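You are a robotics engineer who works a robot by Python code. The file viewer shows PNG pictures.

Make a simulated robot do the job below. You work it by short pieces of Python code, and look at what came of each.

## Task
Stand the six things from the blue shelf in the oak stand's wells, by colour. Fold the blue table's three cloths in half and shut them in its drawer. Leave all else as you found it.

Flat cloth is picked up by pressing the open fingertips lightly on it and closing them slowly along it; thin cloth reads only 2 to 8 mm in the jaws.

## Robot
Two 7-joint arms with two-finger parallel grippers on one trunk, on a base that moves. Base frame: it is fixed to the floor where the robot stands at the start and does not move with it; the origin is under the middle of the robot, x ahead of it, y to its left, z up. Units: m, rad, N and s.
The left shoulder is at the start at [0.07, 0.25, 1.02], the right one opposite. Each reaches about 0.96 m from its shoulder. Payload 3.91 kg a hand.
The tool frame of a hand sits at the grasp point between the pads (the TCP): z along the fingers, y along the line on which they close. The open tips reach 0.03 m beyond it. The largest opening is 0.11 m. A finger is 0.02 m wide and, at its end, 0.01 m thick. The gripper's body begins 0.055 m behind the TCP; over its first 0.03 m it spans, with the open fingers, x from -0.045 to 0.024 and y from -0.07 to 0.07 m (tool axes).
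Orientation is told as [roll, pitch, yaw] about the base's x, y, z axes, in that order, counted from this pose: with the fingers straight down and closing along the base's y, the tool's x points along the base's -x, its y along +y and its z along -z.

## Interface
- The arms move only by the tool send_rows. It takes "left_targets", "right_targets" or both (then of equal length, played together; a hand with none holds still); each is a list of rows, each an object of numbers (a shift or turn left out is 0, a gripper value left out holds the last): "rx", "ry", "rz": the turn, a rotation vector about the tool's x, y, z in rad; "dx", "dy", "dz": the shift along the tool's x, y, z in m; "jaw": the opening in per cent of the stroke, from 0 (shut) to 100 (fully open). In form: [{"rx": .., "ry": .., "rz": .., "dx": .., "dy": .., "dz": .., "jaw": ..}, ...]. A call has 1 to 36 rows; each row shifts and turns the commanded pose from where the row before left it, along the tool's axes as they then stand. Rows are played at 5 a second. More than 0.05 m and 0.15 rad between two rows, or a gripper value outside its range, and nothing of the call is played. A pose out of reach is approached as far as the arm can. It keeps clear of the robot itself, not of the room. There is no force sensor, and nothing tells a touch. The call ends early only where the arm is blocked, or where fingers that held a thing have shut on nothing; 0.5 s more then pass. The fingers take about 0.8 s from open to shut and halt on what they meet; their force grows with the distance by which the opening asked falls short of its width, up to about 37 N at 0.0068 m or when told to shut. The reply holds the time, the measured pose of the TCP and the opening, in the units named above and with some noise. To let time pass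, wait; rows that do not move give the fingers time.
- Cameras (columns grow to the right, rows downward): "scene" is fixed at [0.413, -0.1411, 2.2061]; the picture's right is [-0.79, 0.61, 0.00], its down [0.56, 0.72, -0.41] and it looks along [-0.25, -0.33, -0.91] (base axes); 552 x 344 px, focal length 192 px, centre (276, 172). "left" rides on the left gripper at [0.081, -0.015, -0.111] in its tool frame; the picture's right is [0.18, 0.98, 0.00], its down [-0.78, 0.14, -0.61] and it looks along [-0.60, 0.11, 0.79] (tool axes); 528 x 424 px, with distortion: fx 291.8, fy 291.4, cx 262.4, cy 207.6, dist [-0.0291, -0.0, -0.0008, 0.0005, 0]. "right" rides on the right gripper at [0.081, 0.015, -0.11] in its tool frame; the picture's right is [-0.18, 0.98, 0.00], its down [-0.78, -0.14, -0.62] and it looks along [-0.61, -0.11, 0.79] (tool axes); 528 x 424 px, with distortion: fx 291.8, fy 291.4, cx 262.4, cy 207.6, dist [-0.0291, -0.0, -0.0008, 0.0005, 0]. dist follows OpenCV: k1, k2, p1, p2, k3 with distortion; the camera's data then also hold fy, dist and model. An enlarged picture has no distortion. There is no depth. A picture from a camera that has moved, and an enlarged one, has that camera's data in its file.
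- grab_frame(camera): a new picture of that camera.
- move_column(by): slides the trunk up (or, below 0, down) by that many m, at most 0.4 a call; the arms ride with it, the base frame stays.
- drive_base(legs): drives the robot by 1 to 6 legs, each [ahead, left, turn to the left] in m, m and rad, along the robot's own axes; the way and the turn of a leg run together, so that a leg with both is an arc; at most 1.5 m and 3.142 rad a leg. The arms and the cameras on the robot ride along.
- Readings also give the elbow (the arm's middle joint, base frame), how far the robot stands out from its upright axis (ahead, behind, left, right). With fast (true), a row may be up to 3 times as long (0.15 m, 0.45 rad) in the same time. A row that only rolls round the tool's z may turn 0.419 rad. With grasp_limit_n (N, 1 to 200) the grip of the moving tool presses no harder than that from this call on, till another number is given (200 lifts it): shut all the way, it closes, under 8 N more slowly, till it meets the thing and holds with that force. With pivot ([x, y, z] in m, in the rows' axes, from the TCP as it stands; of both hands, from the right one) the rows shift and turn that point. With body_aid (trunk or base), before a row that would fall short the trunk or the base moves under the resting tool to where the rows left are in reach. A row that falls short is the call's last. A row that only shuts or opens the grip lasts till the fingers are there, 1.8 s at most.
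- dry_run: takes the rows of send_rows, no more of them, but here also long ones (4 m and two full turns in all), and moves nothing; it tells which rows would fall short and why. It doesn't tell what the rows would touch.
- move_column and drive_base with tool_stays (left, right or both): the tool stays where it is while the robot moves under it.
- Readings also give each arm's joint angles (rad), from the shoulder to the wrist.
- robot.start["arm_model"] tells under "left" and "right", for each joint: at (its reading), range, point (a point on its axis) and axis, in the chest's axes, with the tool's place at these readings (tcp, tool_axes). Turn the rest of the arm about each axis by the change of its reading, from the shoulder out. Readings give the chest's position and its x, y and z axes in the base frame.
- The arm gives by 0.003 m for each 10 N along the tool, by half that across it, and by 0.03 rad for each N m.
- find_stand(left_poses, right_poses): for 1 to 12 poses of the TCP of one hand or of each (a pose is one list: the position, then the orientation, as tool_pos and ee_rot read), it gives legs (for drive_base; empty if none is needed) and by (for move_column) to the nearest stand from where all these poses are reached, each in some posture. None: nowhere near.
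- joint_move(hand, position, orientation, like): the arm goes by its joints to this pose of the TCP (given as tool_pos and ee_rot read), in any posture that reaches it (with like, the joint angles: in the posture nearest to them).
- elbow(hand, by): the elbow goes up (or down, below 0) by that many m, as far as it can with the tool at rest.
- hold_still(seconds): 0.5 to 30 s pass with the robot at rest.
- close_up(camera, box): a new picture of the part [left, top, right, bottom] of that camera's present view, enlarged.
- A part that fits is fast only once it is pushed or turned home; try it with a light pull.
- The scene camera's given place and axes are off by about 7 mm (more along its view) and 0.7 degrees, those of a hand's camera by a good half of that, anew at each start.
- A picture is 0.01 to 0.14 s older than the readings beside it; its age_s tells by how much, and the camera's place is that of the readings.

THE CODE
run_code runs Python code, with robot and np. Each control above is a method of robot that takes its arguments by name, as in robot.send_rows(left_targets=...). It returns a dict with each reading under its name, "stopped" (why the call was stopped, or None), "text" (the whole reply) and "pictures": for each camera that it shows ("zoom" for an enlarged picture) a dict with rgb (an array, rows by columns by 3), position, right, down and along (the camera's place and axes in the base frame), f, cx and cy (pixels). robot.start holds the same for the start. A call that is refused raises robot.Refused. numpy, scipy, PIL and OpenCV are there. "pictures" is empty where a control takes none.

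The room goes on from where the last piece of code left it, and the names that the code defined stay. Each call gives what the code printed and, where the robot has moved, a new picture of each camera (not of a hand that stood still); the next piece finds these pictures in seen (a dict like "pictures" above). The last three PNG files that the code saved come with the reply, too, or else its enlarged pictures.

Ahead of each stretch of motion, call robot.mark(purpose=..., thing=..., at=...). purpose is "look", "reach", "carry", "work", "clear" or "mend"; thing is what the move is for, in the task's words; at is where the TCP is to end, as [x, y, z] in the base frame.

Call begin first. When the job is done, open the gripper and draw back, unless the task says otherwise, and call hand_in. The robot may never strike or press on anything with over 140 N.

Request:
begin()

```text
The code runs in /workdir/runs/start0.
clock: 0.0
left_tool_pos: [0.5028, -0.027, 0.8937]
left_ee_rot: [0.002, -0.001, 0.009]
left_width: 0.11
left_joint angles: [1.632, 0.279, -1.466, 1.787, 1.649, -1.676, 1.524]
left_elbow: [0.459, 0.341, 1.045]
right_tool_pos: [0.394, -0.4189, 0.8352]
right_ee_rot: [-0.004, 0.007, 0.005]
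right_width: 0.11
right_joint angles: [0.374, 1.463, -0.293, 2.269, 1.543, -1.705, 0.728]
right_elbow: [0.1061, -0.6471, 0.9809]
trunk travel left (down, up): [-0.455, 0.485]
robot x, y, heading: [0.0026, -0.0008, 0.001]
stands out: [0.54, 0.29, 0.4, 0.73]
chest position: [0.0032, -0.0018, 1.0194]
chest axes: [[1.0, 0.0, -0.0032], [0.0, 1.0, 0.0016], [0.0032, -0.0016, 1.0]]
at 0 s; pictures: scene, right, left
```

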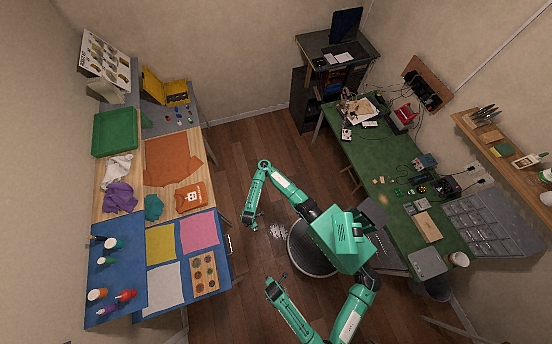

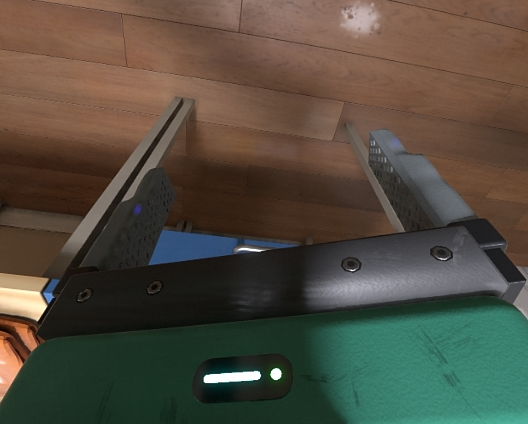

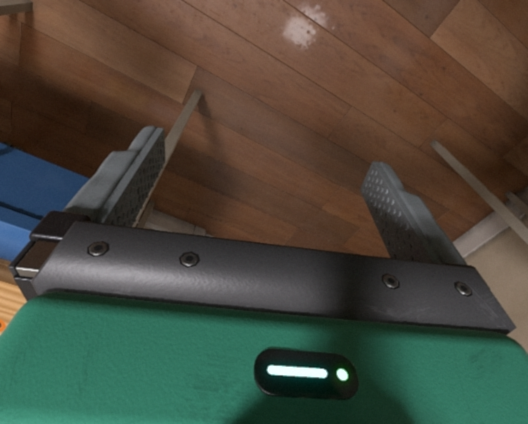

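```python
import json
print(robot.start.keys())
print(robot.start['text'])
print(json.dumps(robot.start['arm_model'],default=str))
for k,p in robot.start['pictures'].items():
    print(k,{a:b for a,b in p.items() if a!='rgb'})
from PIL import Image
r=robot.close_up(camera='scene',box=[70,195,250,340])
z=r['pictures']['zoom'];print({a:b for a,b in z.items() if a!='rgb'}, z['rgb'].shape)
r2=robot.close_up(camera='scene',box=[170,235,240,305])
r3=robot.close_up(camera='scene',box=[75,220,165,330])
```

```text
dict_keys(['stopped', 'text', 'clock', 'left_tool_pos', 'left_ee_rot', 'left_width', 'left_joint angles', 'left_elbow', 'right_tool_pos', 'right_ee_rot', 'right_width', 'right_joint angles', 'right_elbow', 'trunk travel left (down, up)', 'robot x, y, heading', 'stands out', 'chest position', 'chest axes', 'pictures', 'arm_model'])
clock: 0.0
left_tool_pos: [0.5028, -0.027, 0.8937]
left_ee_rot: [0.002, -0.001, 0.009]
left_width: 0.11
left_joint angles: [1.632, 0.279, -1.466, 1.787, 1.649, -1.676, 1.524]
left_elbow: [0.459, 0.341, 1.045]
right_tool_pos: [0.394, -0.4189, 0.8352]
right_ee_rot: [-0.004, 0.007, 0.005]
right_width: 0.11
right_joint angles: [0.374, 1.463, -0.293, 2.269, 1.543, -1.705, 0.728]
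right_elbow: [0.1061, -0.6471, 0.9809]
trunk travel left (down, up): [-0.455, 0.485]
robot x, y, heading: [0.0026, -0.0008, 0.001]
stands out: [0.54, 0.29, 0.4, 0.73]
chest position: [0.0032, -0.0018, 1.0194]
chest axes: [[1.0, 0.0, -0.0032], [0.0, 1.0, 0.0016], [0.0032, -0.0016, 1.0]]
{"left": {"at": [1.63101, 0.27838, -1.4666, 1.78722, 1.64969, -1.67587, 1.5242], "range": [[-1.15192, 2.96706], [-0.40143, 2.56563], [-2.56563, 2.56563], [0.03491, 2.51327], [-2.86234, 2.86234], [-2.00713, 2.00713], [-3.00197, 3.00197]], "point": [[0.0667, 0.1761, 0.0003], [0.0667, 0.2517, 0.0001], [0.1819, 0.2847, 0.0074], [0.4559, 0.3425, 0.0268], [0.4821, 0.2263, 0.0412], [0.4957, -0.0235, 0.0681], [0.4961, -0.0236, 0.0131]], "axis": [[0.0, -1.0, 0.0016], [-0.0635, 0.0016, 0.998], [-0.9595, -0.275, -0.0606], [0.0917, -0.1017, -0.9906], [-0.0539, 0.9928, -0.1069], [-0.9985, -0.055, -0.0072], [-0.0073, 0.0017, 1.0]], "slides": [false, false, false, false, false, false, false], "tcp": [0.4971, -0.0239, -0.1219], "tool_axes": [[-0.9999, -0.0085, -0.0073], [-0.0085, 1.0, -0.0017], [0.0073, -0.0017, -1.0]]}, "right": {"at": [0.37333, 1.46241, -0.29339, 2.2691, 1.54374, -1.70501, 0.72728], "range": [[-1.15192, 2.96706], [-0.40143, 2.56563], [-2.56563, 2.56563], [0.03491, 2.51327], [-2.86234, 2.86234], [-2.00713, 2.00713], [-3.00197, 3.00197]], "point": [[0.0667, -0.1727, 0.0008], [0.0667, -0.2483, 0.001], [0.0715, -0.3676, -0.0109], [0.1026, -0.6454, -0.037], [0.2033, -0.5817, -0.0222], [0.3888, -0.4148, 0.0101], [0.3887, -0.4152, -0.0449]], "axis": [[0.0, -1.0, 0.0016], [-0.93, -0.0006, -0.3676], [0.0398, -0.9943, -0.099], [-0.081, -0.102, 0.9915], [0.7373, 0.6633, 0.1285], [0.6683, -0.7439, 0.0054], [-0.0004, -0.0077, -1.0]], "slides": [false, false, false, false, false, false, false], "tcp":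 [0.3887, -0.4163, -0.1799], "tool_axes": [[-1.0, -0.0046, 0.0005], [-0.0046, 1.0, -0.0077], [-0.0004, -0.0077, -1.0]]}}
scene {'position': array([ 0.413 , -0.1411,  2.2061]), 'right': array([-0.7923,  0.6102,  0.    ]), 'down': array([ 0.5558,  0.7217, -0.4125]), 'along': array([-0.2517, -0.3268, -0.9109]), 'f': 192.2, 'cx': 276.0, 'cy': 172.0, 'age_s': 0.105}
right {'position': array([ 0.3138, -0.4045,  0.9464]), 'right': array([ 0.1725,  0.985 , -0.0049]), 'down': array([ 0.781 , -0.1338,  0.61  ]), 'along': array([ 0.6001, -0.1091, -0.7924]), 'f': 291.8, 'cx': 262.4, 'cy': 207.6, 'fy': 291.4, 'dist': array([-0.0291, -0.    , -0.0008,  0.0005,  0.    ]), 'model': 'radial', 'age_s': 0.02}
left {'position': array([ 0.4227, -0.0431,  1.0045]), 'right': array([-0.1875,  0.9822,  0.0022]), 'down': array([0.7742, 0.1464, 0.6159]), 'along': array([ 0.6046,  0.1172, -0.7879]), 'f': 291.8, 'cx': 262.4, 'cy': 207.6, 'fy': 291.4, 'dist': array([-0.0291, -0.    , -0.0008,  0.0005,  0.    ]), 'model': 'radial', 'age_s': 0.03}
{'position': array([ 0.413 , -0.1411,  2.2061]), 'right': array([-0.7923,  0.6102,  0.    ]), 'down': array([ 0.5558,  0.7217, -0.4125]), 'along': array([-0.2517, -0.3268, -0.9109]), 'f': 456.0, 'cx': 551.2, 'cy': -54.6, 'age_s': 0.105} (344, 552, 3)
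at 0 s; pictures: 002_zoom.png, 003_zoom.png, 004_zoom.png
```

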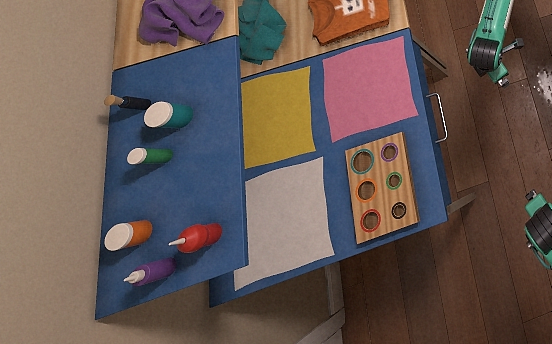

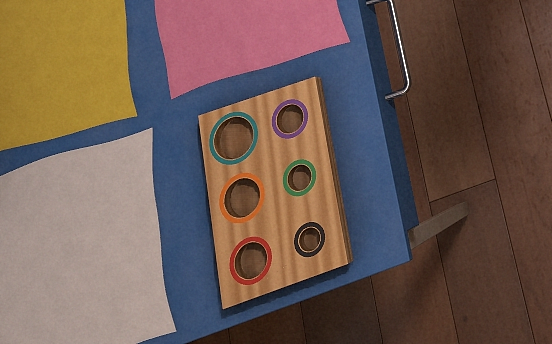

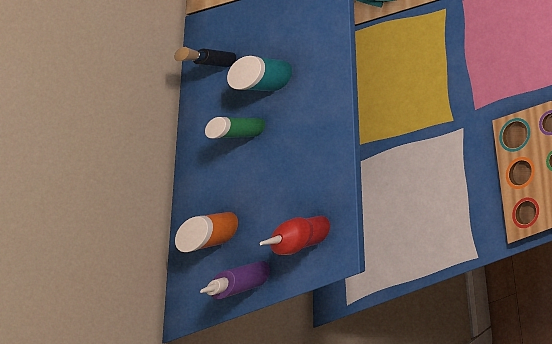

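```python
import cv2
from scipy.spatial.transform import Rotation as Rot
def ray(p,u,v):
    if 'dist' in p and p.get('dist') is not None and np.any(p['dist']):
        K=np.array([[p['f'],0,p['cx']],[0,p.get('fy',p['f']),p['cy']],[0,0,1.]])
        x,y=cv2.undistortPoints(np.array([[[u,v]]],float),K,np.array(p['dist'],float))[0,0]
    else:
        x=(u-p['cx'])/p['f'];y=(v-p['cy'])/p.get('fy',p['f'])
    d=np.array(p['along'])+x*np.array(p['right'])+y*np.array(p['down'])
    return np.array(p['position'],float),d/np.linalg.norm(d)
def onz(p,u,v,z):
    o,d=ray(p,u,v); return o+d*(z-o[2])/d[2]
def proj(p,P):
    P=np.atleast_2d(np.array(P,float))-np.array(p['position'])
    x=P@p['right']/(P@p['along']);y=P@p['down']/(P@p['along'])
    if 'dist' in p and p.get('dist') is not None:
        k1,k2,p1,p2,k3=p['dist'];r2=x*x+y*y
        s=1+k1*r2+k2*r2*r2+k3*r2**3
        x,y=x*s+2*p1*x*y+p2*(r2+2*x*x),y*s+p1*(r2+2*y*y)+2*p2*x*y
    return np.stack([p['f']*x+p['cx'],p.get('fy',p['f'])*y+p['cy']],-1)
def tri(obs):
    A=np.zeros((3,3));b=np.zeros(3);R=[]
    for p,u,v in obs:
        o,d=ray(p,u,v);M=np.eye(3)-np.outer(d,d);A+=M;b+=M@o;R.append((o,M))
    X=np.linalg.solve(A,b)
    return X,[round(float(np.linalg.norm(M@(X-o))),4) for o,M in R]
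def zoom(cam,box):
    return robot.close_up(camera=cam,box=box)['pictures']['zoom']
def save(im,name,s=1):
    if isinstance(im,dict): im=im['rgb']
    if s!=1: im=cv2.resize(im,None,fx=s,fy=s,interpolation=cv2.INTER_CUBIC)
    Image.fromarray(np.ascontiguousarray(im).astype(np.uint8)).save(name)
np.set_printoptions(precision=4,suppress=True,linewidth=160)
def bigscene(box,k=5):
    # mosaic of enlarged pictures as one virtual camera
    l,t,r,b=box
    s0=robot.start['pictures']['scene']
    W=int((r-l)*k);H=int((b-t)*k)
    out=np.zeros((H,W,3),np.uint8)
    tw=552/k;th=344/k
    cam=dict(s0);cam['f']=s0['f']*k;cam['cx']=(s0['cx']-l)*k;cam['cy']=(s0['cy']-t)*k
    y=t
    while y<b:
        x=l
        while x<r:
            x0=min(x,552-tw);y0=min(y,344-th)
            z=zoom('scene',[x0,y0,x0+tw,y0+th])
            sc=cam['f']/z['f']
            M=np.array([[sc,0,cam['cx']-sc*z['cx']],[0,sc,cam['cy']-sc*z['cy']]])
            w=cv2.warpAffine(z['rgb'],M,(W,H),flags=cv2.INTER_CUBIC,borderMode=cv2.BORDER_REPLICATE)
            m=cv2.warpAffine(np.ones(z['rgb'].shape[:2],np.uint8),M,(W,H),flags=cv2.INTER_NEAREST)
            out[m>0]=w[m>0]
            x+=tw-2
        y+=th-2
    cam['rgb']=out
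    return cam
S0=bigscene([70,195,260,340],6)
save(S0,'s0.png')
S0all=bigscene([60,0,552,344],2.5)
save(S0all,'s0all.png')
```

```text
at 0 s; pictures: s0.png, s0all.png
```

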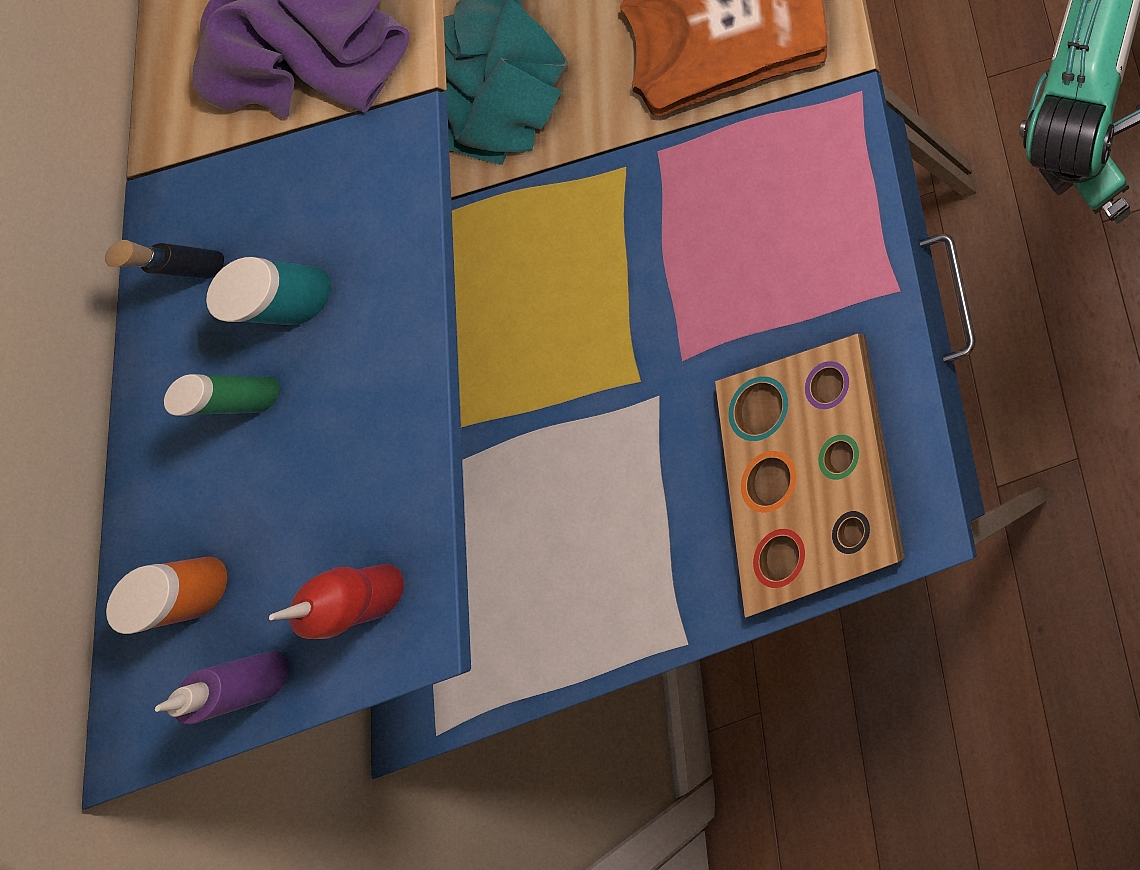

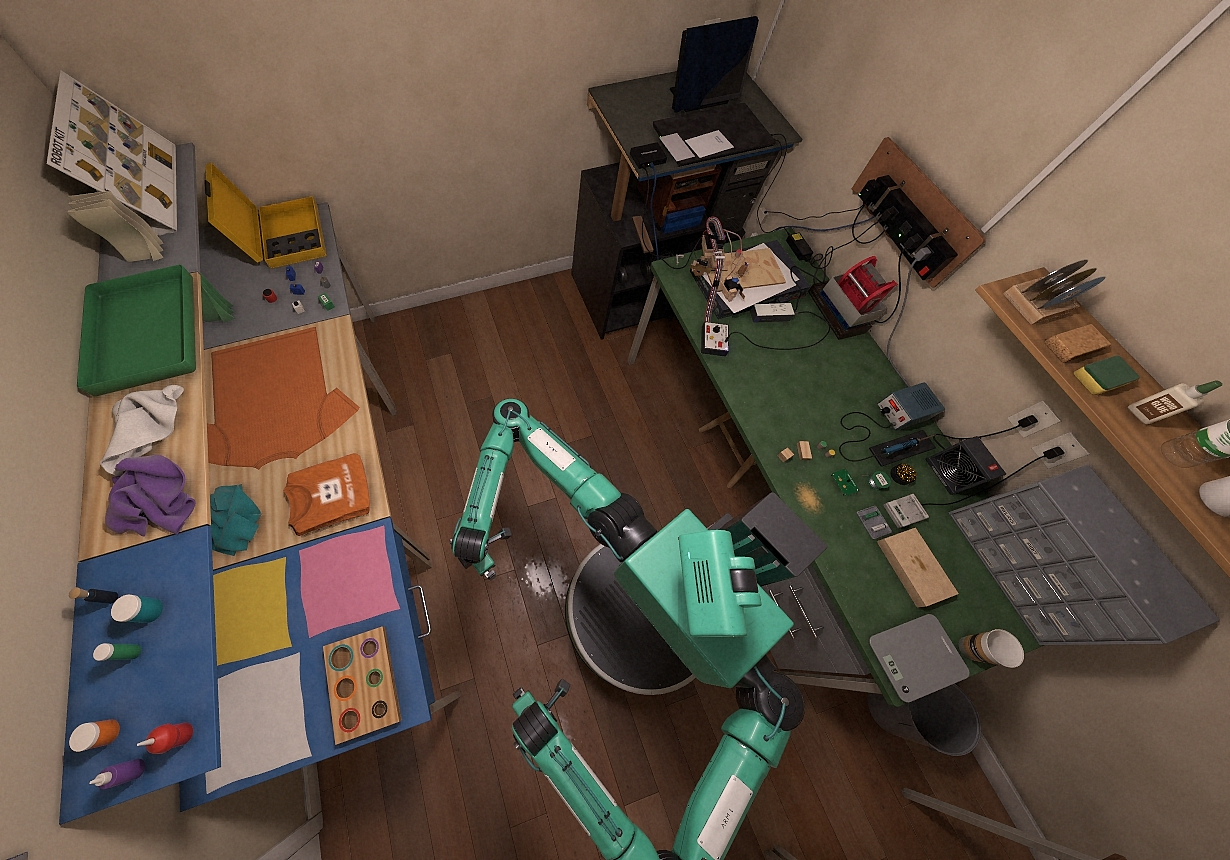

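```python
for z in [0.7,0.75,0.8]:
    print(z,[onz(S0,*q,z) for q in [(877,70),(974,556),(373,777)]])
for z in [1.0,1.1,1.2]:
    print(z,[onz(S0,*q,z) for q in [(441,90),(460,672),(83,808),(127,180)]])
print('feet',onz(S0,968,190,0),onz(S0,1043,495,0))
Ra=zoom('right',[0,200,140,340]);save(Ra,'ra.png',1.5)
Rb=zoom('right',[140,160,340,320]);save(Rb,'rb.png',1.5)
La=zoom('left',[0,120,250,340]);save(La,'la.png',1.5)
```

```text
0.7 [array([ 0.5585, -0.732 ,  0.7   ]), array([ 0.7544, -0.1815,  0.7   ]), array([ 1.3645, -0.3975,  0.7   ])]
0.75 [array([ 0.5537, -0.7124,  0.75  ]), array([ 0.7431, -0.1802,  0.75  ]), array([ 1.3329, -0.389 ,  0.75  ])]
0.8 [array([ 0.5489, -0.6928,  0.8   ]), array([ 0.7318, -0.1788,  0.8   ]), array([ 1.3013, -0.3805,  0.8   ])]
1.0 [array([ 0.9044, -0.8761,  1.    ]), array([ 1.0879, -0.3726,  1.    ]), array([ 1.375, -0.474,  1.   ]), array([ 1.194 , -0.9822,  1.    ])]
1.1 [array([ 0.8637, -0.8151,  1.1   ]), array([ 1.0319, -0.3534,  1.1   ]), array([ 1.2952, -0.4464,  1.1   ]), array([ 1.1292, -0.9125,  1.1   ])]
1.2 [array([ 0.8229, -0.7542,  1.2   ]), array([ 0.976 , -0.3342,  1.2   ]), array([ 1.2154, -0.4188,  1.2   ]), array([ 1.0645, -0.8428,  1.2   ])]
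feet [ 0.6072 -0.7061  0.    ] [ 0.7738 -0.2047  0.    ]
at 0 s; pictures: ra.png, rb.png, la.png
```

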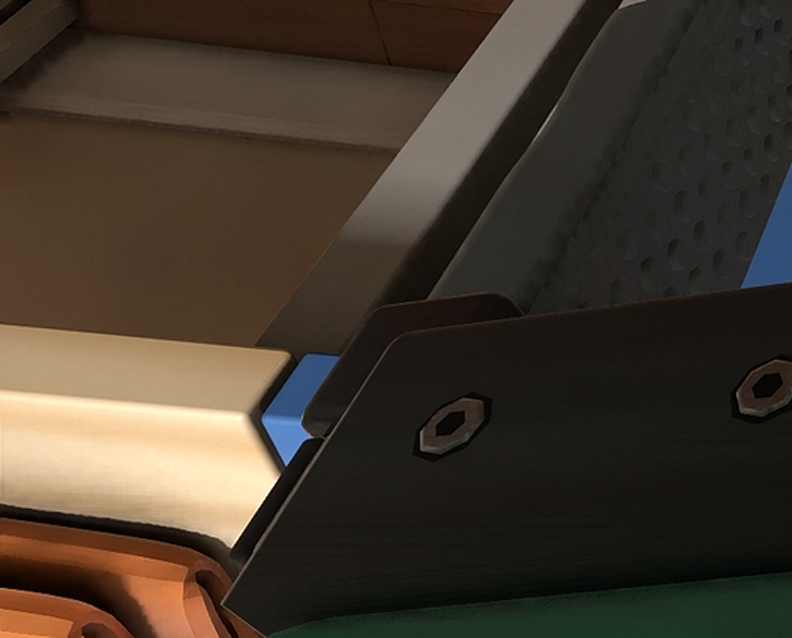

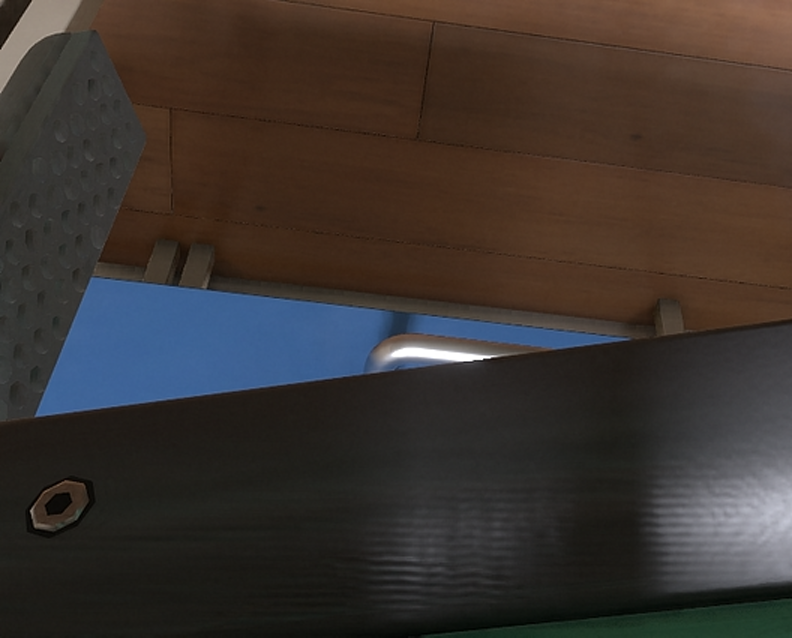

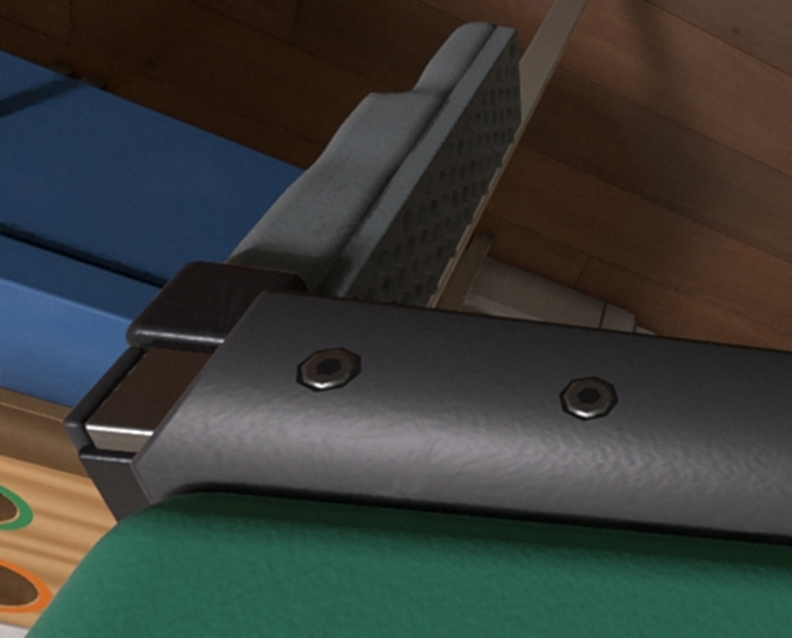

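```python
print(tri([(Ra,262/1.5,415/1.5),(S0,877,71)]))
print(tri([(Rb,378/1.5,352/1.5),(S0,948,238)]))
R0=robot.start['pictures']['right'];L0=robot.start['pictures']['left']
print(tri([(R0,186,99),(S0,968,190)]), onz(R0,186,99,0),onz(R0,345,123,0),onz(L0,199,91,0))
for z in [0.76,0.78,0.8,0.82]:
    print(z,onz(La,0/1.5,487/1.5,z),onz(S0,839,457,z))
```

```text
(array([ 0.5555, -0.7165,  0.7369]), [0.0001, 0.0001])
(array([ 0.6024, -0.4996,  0.654 ]), [0.0035, 0.0035])
(array([ 0.6305, -0.783 , -0.2811]), [0.005, 0.005]) [ 0.557  -0.7001  0.    ] [ 0.7244 -0.2002 -0.    ] [ 0.7467 -0.1947  0.    ]
0.76 [ 0.8251 -0.3599  0.76  ] [ 0.8091 -0.3528  0.76  ]
0.78 [ 0.7922 -0.334   0.78  ] [ 0.8037 -0.3499  0.78  ]
0.8 [ 0.7592 -0.3081  0.8   ] [ 0.7982 -0.3469  0.8   ]
0.82 [ 0.7263 -0.2822  0.82  ] [ 0.7927 -0.344   0.82  ]
at 0 s; pictures: none, as the robot has not moved
```

```python
ZT=0.736
A=onz(S0,877,71,ZT);B=onz(S0,973,556,ZT);C=onz(S0,373,777,ZT)
print(A,B,C)
e=B-A;h1=np.arctan2(e[1],e[0])-np.pi/2; e=C-B;h2=np.arctan2(e[1],e[0]);print(h1,h2)
H=(h1+h2)/2
U=np.array([np.cos(H),np.sin(H),0]);V=np.array([-np.sin(H),np.cos(H),0]);Z=np.array([0,0,1.])
RT=np.stack([U,V,Z],1)
def T(P): return np.array(P)@RT   # base -> table-aligned axes (same origin)
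def W(*q):
    q=np.array(q[0] if len(q)==1 else q,float); return q@RT.T
print(T(A),T(B),T(C))
def rect(p,z,u0,u1,v0,v1,res=0.001,grid=0.05):
    # picture: up = +U, left = +V
    us=np.arange(u1,u0,-res);vs=np.arange(v1,v0,-res)
    UU,VV=np.meshgrid(us,vs,indexing='ij')
    P=W(np.stack([UU.ravel(),VV.ravel(),np.full(UU.size,z)],1))
    q=proj(p,P).astype(np.float32).reshape(*UU.shape,2)
    front=((P-p['position'])@p['along']>0.01).reshape(UU.shape)
    im=cv2.remap(p['rgb'],q[...,0],q[...,1],cv2.INTER_CUBIC)
    im[~front]=0
    im=np.ascontiguousarray(im)
    if grid:
        ov=im.copy()
        for u in np.arange(np.ceil(u0/grid)*grid,u1,grid):
            y=int(round((u1-u)/res));cv2.line(ov,(0,y),(im.shape[1],y),(255,255,255),1)
        for v in np.arange(np.ceil(v0/grid)*grid,v1,grid):
            x=int(round((v1-v)/res));cv2.line(ov,(x,0),(x,im.shape[0]),(255,255,255),1)
        im=cv2.addWeighted(im,0.75,ov,0.25,0)
        for u in np.arange(np.ceil(u0/grid)*grid,u1,grid):
            y=int(round((u1-u)/res));cv2.putText(im,'%.2f'%u,(2,y-2),0,0.4,(255,255,0),1)
        for v in np.arange(np.ceil(v0/grid)*grid,v1,grid):
            x=int(round((v1-v)/res));cv2.putText(im,'%.2f'%v,(x+2,12),0,0.4,(255,255,0),1)
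    return im
save(rect(S0,ZT,0.65,1.45,-0.55,0.15,0.0008),'t0.png')
save(rect(S0,1.07,1.0,1.55,-0.6,0.1,0.0008),'t1.png')
```

```text
[ 0.5557 -0.7168  0.736 ] [ 0.7472 -0.1812  0.736 ] [ 1.3417 -0.3914  0.736 ]
-0.3433396039859171 -0.33977863649684203
[ 0.7637 -0.4892  0.736 ] [0.7647 0.0795 0.736 ] [1.3953 0.0806 0.736 ]
at 0 s; pictures: t0.png, t1.png
```

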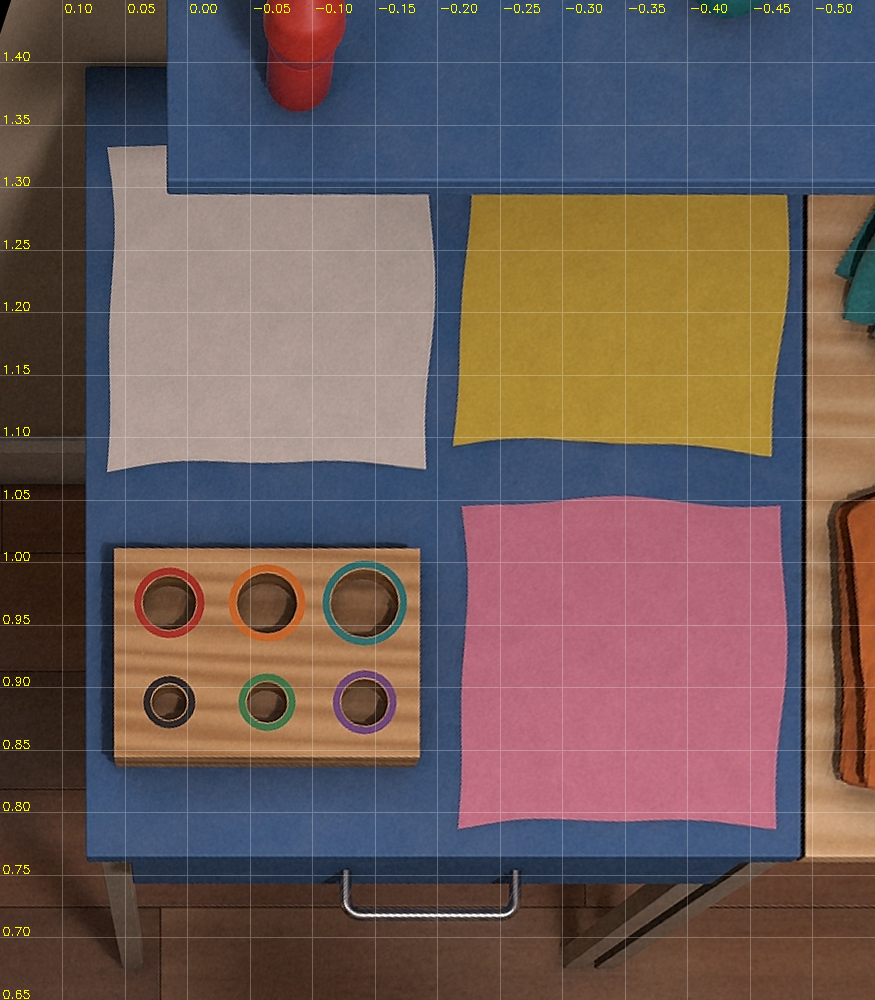

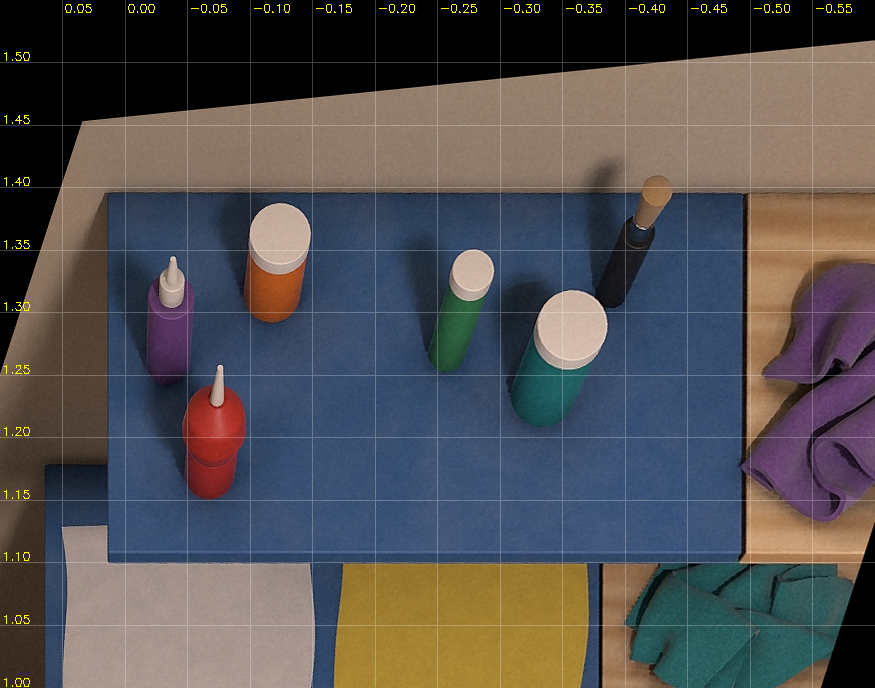

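```python
Sr=bigscene([225,150,400,344],5.5);save(Sr,'robot.png')
for q in [(567,610),(580,565),(600,665),(650,694)]:
    print(q,[onz(S0all,*q,z)[:2] for z in (0.1,0.2,0.3)])
for q in [(615,572),(690,510),(730,685),(793,625),(690,678)]:
    print(q,[onz(S0all,*q,z)[:2] for z in (1.0,1.1,1.2)])
AM=robot.start['arm_model']
def fk(hand,q,full=False):
    m=AM[hand];R=np.eye(3);t=np.zeros(3);pts=[];axs=[]
    for i in range(7):
        a=np.array(m['axis'][i]);a=a/np.linalg.norm(a);p=np.array(m['point'][i])
        pts.append(R@p+t);axs.append(R@a)
        Ri=Rot.from_rotvec(a*(q[i]-m['at'][i])).as_matrix()
        t=R@(p-Ri@p)+t;R=R@Ri
    P=R@np.array(m['tcp'])+t;Q=R@np.array(m['tool_axes']).T
    return (P,Q,np.array(pts),np.array(axs)) if full else (P,Q)
print(fk('left',AM['left']['at']))
R0T=np.diag([-1.,1,-1])
def rpy2R(r): return Rot.from_euler('xyz',r).as_matrix()@R0T
def R2rpy(R): return Rot.from_matrix(R@R0T.T).as_euler('xyz')
print(rpy2R(robot.start['right_ee_rot']))
```

```text
(567, 610) [array([ 0.239 , -0.1849]), array([ 0.2473, -0.1828]), array([ 0.2555, -0.1807])]
(580, 565) [array([ 0.0817, -0.2913]), array([ 0.0975, -0.2842]), array([ 0.1132, -0.2771])]
(600, 665) [array([0.2638, 0.0527]), array([0.2709, 0.0435]), array([0.278 , 0.0343])]
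(650, 694) [array([0.1766, 0.2466]), array([0.1878, 0.2282]), array([0.199 , 0.2098])]
(615, 572) [array([ 0.1665, -0.1624]), array([ 0.1869, -0.1607]), array([ 0.2073, -0.1589])]
(690, 510) [array([-0.0875, -0.161 ]), array([-0.046 , -0.1593]), array([-0.0045, -0.1577])]
(730, 685) [array([0.1247, 0.1765]), array([0.1486, 0.1501]), array([0.1725, 0.1238])]
(793, 625) [array([-0.0829,  0.1803]), array([-0.0417,  0.1537]), array([-0.0006,  0.127 ])]
(690, 678) [array([0.1853, 0.1124]), array([0.2042, 0.0914]), array([0.2231, 0.0703])]
(array([ 0.4971, -0.0239, -0.1219]), array([[-0.9999, -0.0085,  0.0073],
       [-0.0085,  1.    , -0.0017],
       [-0.0073, -0.0017, -1.    ]]))
[[-1.    -0.005 -0.007]
 [-0.005  1.    -0.004]
 [ 0.007 -0.004 -1.   ]]
at 0 s; pictures: robot.png
```

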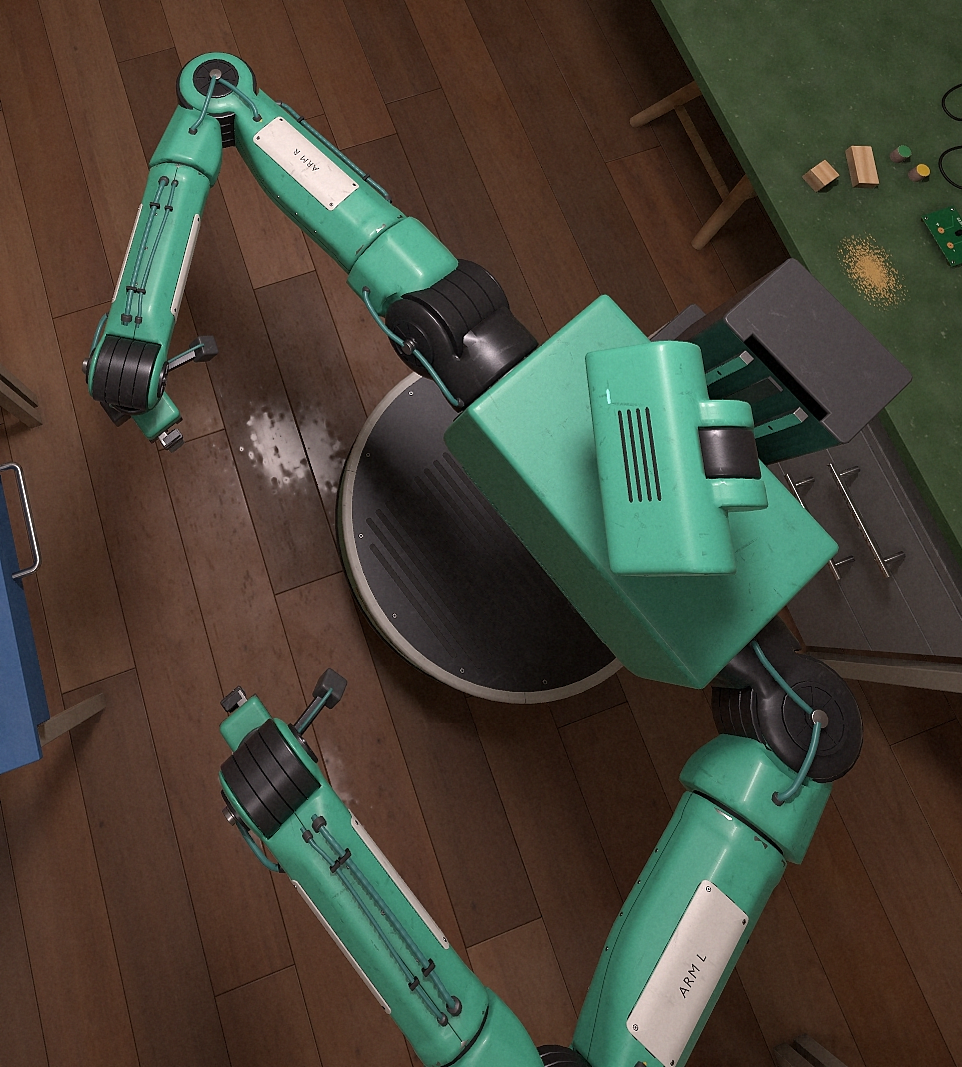

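```python
print('leg',T(onz(L0,435,145,0)),T(onz(L0,497,212,0)),T(onz(L0,455,240,0)),T(onz(L0,525,200,0)),T(onz(L0,20,35,0)))
print('skirt',T(onz(S0,700,680,0)),T(onz(S0,712,785,0)),T(onz(S0all,905,790,0)))
for z in (0.8,0.85,0.9,0.95): print(z,onz(Sr,445,432,z),onz(Sr,660,680,z))
r=robot.grab_frame(camera='left');print(r.keys());print(r['text'])
save(r['pictures']['left'],'l.png',2)
Lz=zoom('left',[380,100,528,330]);save(Lz,'lz.png',1.5)
```

```text
leg [0.5007 0.9115 0.    ] [0.5772 1.4283 0.    ] [0.7901 1.4105 0.    ] [0.4713 1.4757 0.    ] [ 0.8855 -0.4768  0.    ]
skirt [1.3791 0.1489 0.    ] [1.3786 0.2905 0.    ] [-0.7188  0.8949  0.    ]
0.8 [ 0.1249 -0.1677  0.8   ] [0.1113 0.2    0.8   ]
0.85 [ 0.1352 -0.1667  0.85  ] [0.1221 0.1879 0.85  ]
0.9 [ 0.1454 -0.1658  0.9   ] [0.1328 0.1758 0.9   ]
0.95 [ 0.1557 -0.1649  0.95  ] [0.1435 0.1636 0.95  ]
dict_keys(['stopped', 'text', 'taken', 'pictures'])
taken
at 0 s; pictures: l.png, lz.png
```

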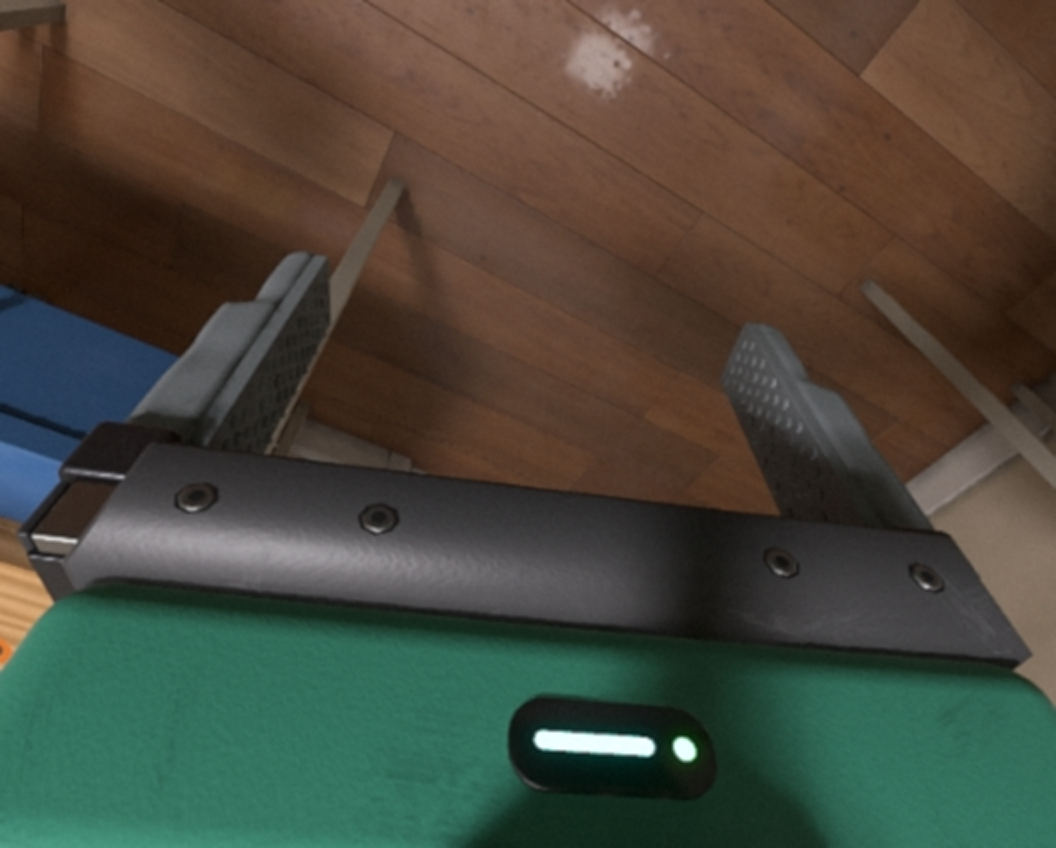

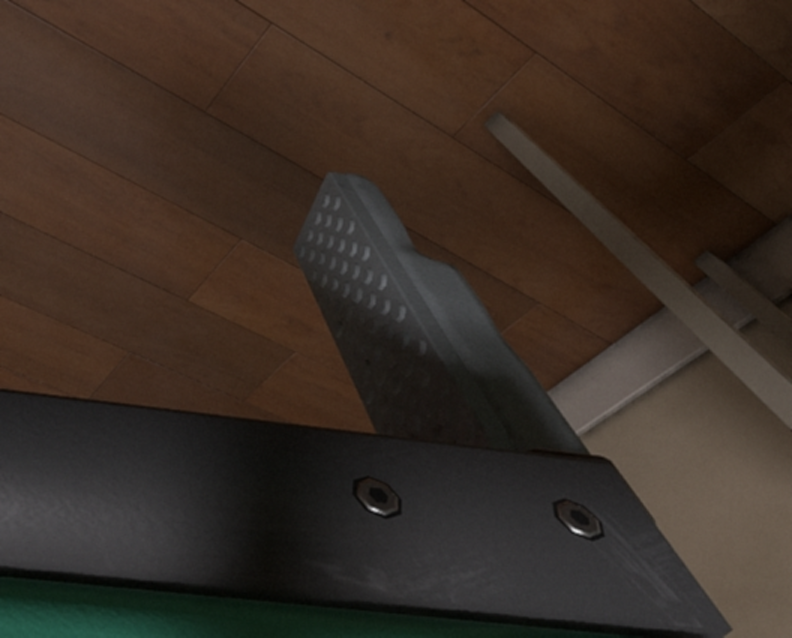

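```python
from scipy.spatial.transform import Slerp
LAST={};CMD={};JAW={'left':100.,'right':100.}
LOG=[]
def upd(r):
    for k,v in r.items():
        if k not in('pictures',): LAST[k]=v
    return r
upd(robot.start)
def meas(h): return T(LAST[h+'_tool_pos']),RT.T@rpy2R(LAST[h+'_ee_rot'])
def sync(hs=('left','right')):
    for h in hs: CMD[h]=meas(h)
def ori(yaw=0,tilt=0,roll=0):
    # table axes; yaw about the fingers (deg), then tilt: fingers lean forward (+U), roll: about U
    return Rot.from_euler('x',roll,degrees=True).as_matrix()@Rot.from_euler('y',-tilt,degrees=True).as_matrix()@Rot.from_euler('z',yaw,degrees=True).as_matrix()@R0T
def status():
    for h in('left','right'):
        P,R=meas(h);print(h,'P',P,'rpy',np.degrees(R2rpy(R)).round(1),'w',LAST[h+'_width'],'elb',T(LAST[h+'_elbow']).round(3),'q',np.round(LAST[h+'_joint angles'],2), 'err',(P-CMD[h][0]).round(4) if h in CMD else '')
    b=LAST['robot x, y, heading'];print('base',T([b[0],b[1],0])[:2],round(b[2]-H,4),'chest z',LAST['chest position'][2],'t',LAST['clock'],'stopped',LAST['stopped'])
def mark(purpose,thing,at): robot.mark(purpose=purpose,thing=thing,at=[float(x) for x in W(at)])
def leg_to(u,v,hd=0):
    b=LAST['robot x, y, heading'];d=W(u,v,0)[:2]-np.array(b[:2]);th=b[2];dth=H+hd-th
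    c,s=np.cos(th),np.sin(th);dl=np.array([c*d[0]+s*d[1],-s*d[0]+c*d[1]])
    return dl,dth
dl,dth=leg_to(0.52,-0.2);print(dl,dth)
# as an arc (twist) the body-frame way would be:
a=dth;Vm=np.array([[np.sin(a)/a,-(1-np.cos(a))/a],[(1-np.cos(a))/a,np.sin(a)/a]]);print(np.linalg.solve(Vm,dl))
r=robot.find_stand(left_poses=[list(W(1.314,-0.117,1.14))+[0,0,H],list(W(1.314,-0.117,1.25))+[0,0,H],list(W(0.88,-0.14,0.81))+[0,0,H],list(W(0.95,0.015,0.81))+[0,0,H]],
                   right_poses=[list(W(1.315,-0.388,1.15))+[0,0,H],list(W(1.315,-0.388,1.2))+[0,0,H],list(W(0.88,0.015,0.81))+[0,0,H],list(W(0.95,-0.14,0.81))+[0,0,H]])
print(r['text'])
```

```text
[ 0.42   -0.3622] -0.3425591202413796
[ 0.4779 -0.2868]
legs: None
by: None
at 0 s; pictures: scene
```

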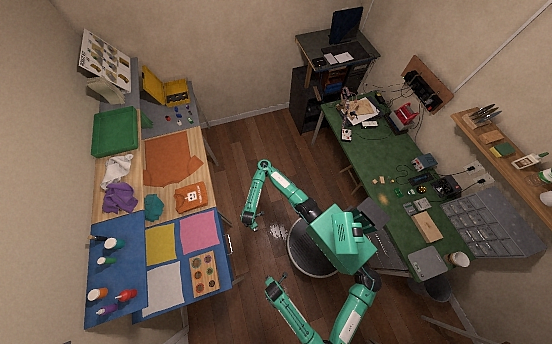

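```python
from scipy.optimize import least_squares
def ik(hand,P,R,q0=None,tries=1,margin=0.05,seed=0):
    rg=np.array(AM[hand]['range']);lo=rg[:,0]+margin;hi=rg[:,1]-margin
    rs=np.random.RandomState(seed);best=None
    for t in range(tries):
        qs=np.clip(np.array(AM[hand]['at'] if q0 is None else q0),lo+1e-3,hi-1e-3) if t==0 else rs.uniform(lo,hi)
        def f(q):
            p,Q=fk(hand,q);return np.r_[p-P,0.3*Rot.from_matrix(Q@R.T).as_rotvec(),0.002*(q-qs)]
        s=least_squares(f,qs,bounds=(lo,hi),max_nfev=60)
        e=np.linalg.norm(s.fun[:6])
        if best is None or e<best[0]: best=(e,s.x)
        if e<1e-3: break
    return best
for h in ('left','right'):
    pts=np.array(AM[h]['point']);print(np.linalg.norm(pts[3]-pts[1]),np.linalg.norm(pts[5]-pts[3]))
    for q4 in (0.035,0.2,0.4,0.6,1.0,2.5):
        q=list(AM[h]['at']);q[3]=q4;_,_,p,_=fk(h,q,True);print(q4,round(np.linalg.norm(p[5]-p[1]),3),end='; ')
    print()
ch=np.array([0.54,-0.2,1.3])
for h,ps in (('left',[(1.314,-0.117,1.14),(1.314,-0.117,1.25),(.88,-.14,.81),(.95,.015,.81)]),('right',[(1.315,-0.388,1.15),(1.315,-0.388,1.2),(.88,.015,.81),(.95,-.14,.81)])):
    for p in ps:
        e,q=ik(h,np.array(p)-ch,ori(),tries=4);print(h,p,round(e,4),q.round(2))
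r=robot.find_stand(left_poses=[list(W(1.314,-0.117,1.14))+[0,0,H]]);print(r['text'])
r=robot.find_stand(right_poses=[list(W(1.315,-0.388,1.15))+[0,0,H]]);print(r['text'])
```

```text
0.40054234482761 0.3704669081038144
0.035 0.771; 0.2 0.77; 0.4 0.763; 0.6 0.747; 1.0 0.695; 2.5 0.282; 
0.4005261789196806 0.3705471764836429
0.035 0.771; 0.2 0.77; 0.4 0.763; 0.6 0.748; 1.0 0.695; 2.5 0.282; 
left (1.314, -0.117, 1.14) 0.0001 [ 1.6   0.14 -1.54  0.78  1.56 -1.62  0.64]
left (1.314, -0.117, 1.25) 0.0001 [ 1.74  0.09 -1.5   0.67  1.61 -1.76  0.59]
left (0.88, -0.14, 0.81) 0.0 [ 1.05  0.46 -1.92  2.    0.88 -1.3   1.73]
left (0.95, 0.015, 0.81) 0.0 [ 1.11  0.83 -1.9   1.98  0.97 -1.13  1.34]
right (1.315, -0.388, 1.15) 0.0001 [ 1.36  0.26 -0.91  0.89  1.01 -1.89  0.48]
right (1.315, -0.388, 1.2) 0.0001 [ 1.44  0.25 -0.9   0.86  1.03 -1.95  0.47]
right (0.88, 0.015, 0.81) 0.0 [ 0.51 -0.21 -1.33  1.39  0.45 -1.71  1.38]
right (0.95, -0.14, 0.81) 0.0 [ 0.52  0.13 -1.18  1.66  0.54 -1.73  1.22]
legs: [[0.45, -0.375, 0.0], [0.0, 0.0, -1.047]]
by: 0.1
legs: [[0.45, -0.375, 0.0]]
by: 0.3
at 0 s; pictures: scene
```

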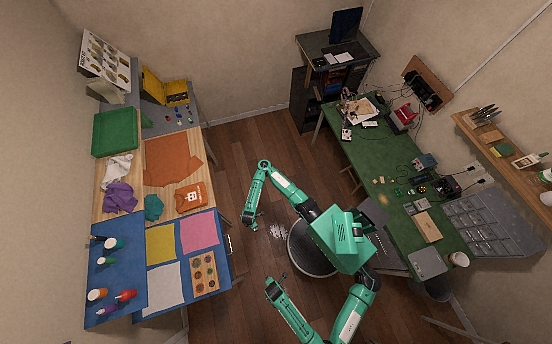

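```python
def twist_to(u,v,hd=0):
    dl,a=leg_to(u,v,hd)
    if abs(a)>1e-4:
        Vm=np.array([[np.sin(a)/a,-(1-np.cos(a))/a],[(1-np.cos(a))/a,np.sin(a)/a]]);dl=np.linalg.solve(Vm,dl)
    return [float(dl[0]),float(dl[1]),float(a)]
mark('reach','the six things on the blue shelf',[1.05,-0.22,1.16])
upd(robot.move_column(by=0.27));status()
upd(robot.drive_base(legs=[twist_to(0.27,-0.11)]));status()
PICS={}
PICS['L1']=robot.grab_frame(camera='left')['pictures']['left']
PICS['R1']=robot.grab_frame(camera='right')['pictures']['right']
```

```text
left P [0.4835 0.1434 1.1631] rpy [ 0.2  0.  20.1] w 0.11 elb [0.318 0.475 1.315] q [ 1.63  0.28 -1.47  1.79  1.65 -1.68  1.52] err 
right P [ 0.5124 -0.2631  1.1049] rpy [-0.2  0.5 19.9] w 0.11 elb [ 0.316 -0.575  1.251] q [ 0.37  1.46 -0.29  2.27  1.55 -1.7   0.73] err 
base [0.0027 0.0001] 0.3426 chest z 1.2887 t 4.0 stopped None
left P [ 0.7706 -0.1387  1.1638] rpy [ 0.1 -0.   0.4] w 0.11 elb [0.728 0.229 1.316] q [ 1.63  0.28 -1.47  1.79  1.65 -1.68  1.52] err 
right P [ 0.6605 -0.5304  1.1053] rpy [-0.2  0.5  0.1] w 0.11 elb [ 0.371 -0.757  1.251] q [ 0.37  1.46 -0.29  2.27  1.55 -1.7   0.73] err 
base [ 0.27   -0.1109] -0.0054 chest z 1.2887 t 6.6 stopped None
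at 7 s; pictures: scene, right, left
```

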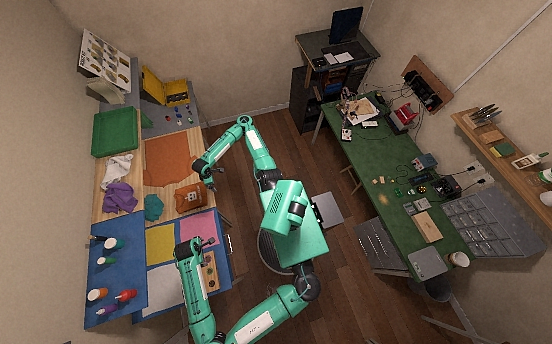

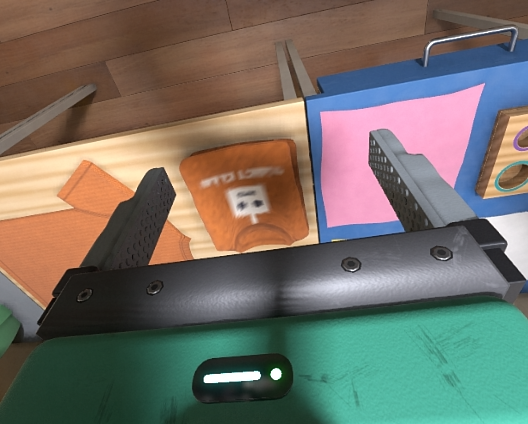

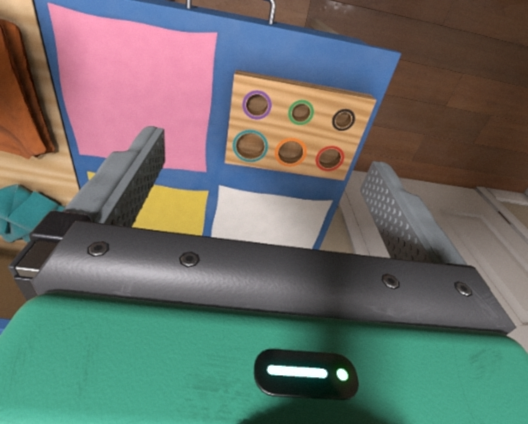

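```python
def big(camn,box,k=3):
    l,t,r,b=box
    CW,CH=(552,344) if camn=='scene' else (528,424)
    s0=robot.grab_frame(camera=camn)['pictures'][camn]
    Wd=int((r-l)*k);Hh=int((b-t)*k)
    out=np.zeros((Hh,Wd,3),np.uint8)
    tw=CW/k;th=CH/k
    cam={a:s0[a] for a in('position','right','down','along')};cam['f']=s0['f']*k;cam['cx']=(s0['cx']-l)*k;cam['cy']=(s0['cy']-t)*k
    y=t;ps=[]
    while True:
        x=l
        while True:
            x0=min(x,CW-tw);y0=min(y,CH-th)
            z=zoom(camn,[x0,y0,x0+tw,y0+th]);ps.append(z)
            sc=cam['f']/z['f']
            M=np.array([[sc,0,cam['cx']-sc*z['cx']],[0,sc,cam['cy']-sc*z['cy']]])
            w=cv2.warpAffine(z['rgb'],M,(Wd,Hh),flags=cv2.INTER_CUBIC,borderMode=cv2.BORDER_REPLICATE)
            m=cv2.warpAffine(np.ones(z['rgb'].shape[:2],np.uint8),M,(Wd,Hh),flags=cv2.INTER_NEAREST)
            out[m>0]=w[m>0]
            if x+tw>=r: break
            x+=tw-8
        if y+th>=b: break
        y+=th-8
    for a in('position','right','down','along'): cam[a]=np.mean([z[a] for z in ps+[s0]],0)
    cam['spread']=np.std([z['position'] for z in ps+[s0]],0)
    cam['rgb']=out;cam['name']=camn
    if camn!='scene': cam['tool']=meas(camn)
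    return cam
L1=big('left',[20,0,420,260],3);save(L1,'L1.png');print(L1['spread'],L1['position'])
R1=big('right',[280,0,528,250],3);save(R1,'R1.png')
z=zoom('left',[200,60,380,190]);print({a:b for a,b in z.items() if a!='rgb'})
```

```text
[0. 0. 0.] [ 0.5991 -0.3771  1.2746]
{'position': array([ 0.5991, -0.3771,  1.2746]), 'right': array([0.1552, 0.9878, 0.003 ]), 'down': array([ 0.7787, -0.1242,  0.615 ]), 'along': array([ 0.6078, -0.0932, -0.7886]), 'f': 847.3, 'cx': 182.9, 'cy': 454.8, 'age_s': 0.045}
at 7 s; pictures: L1.png, R1.png
```

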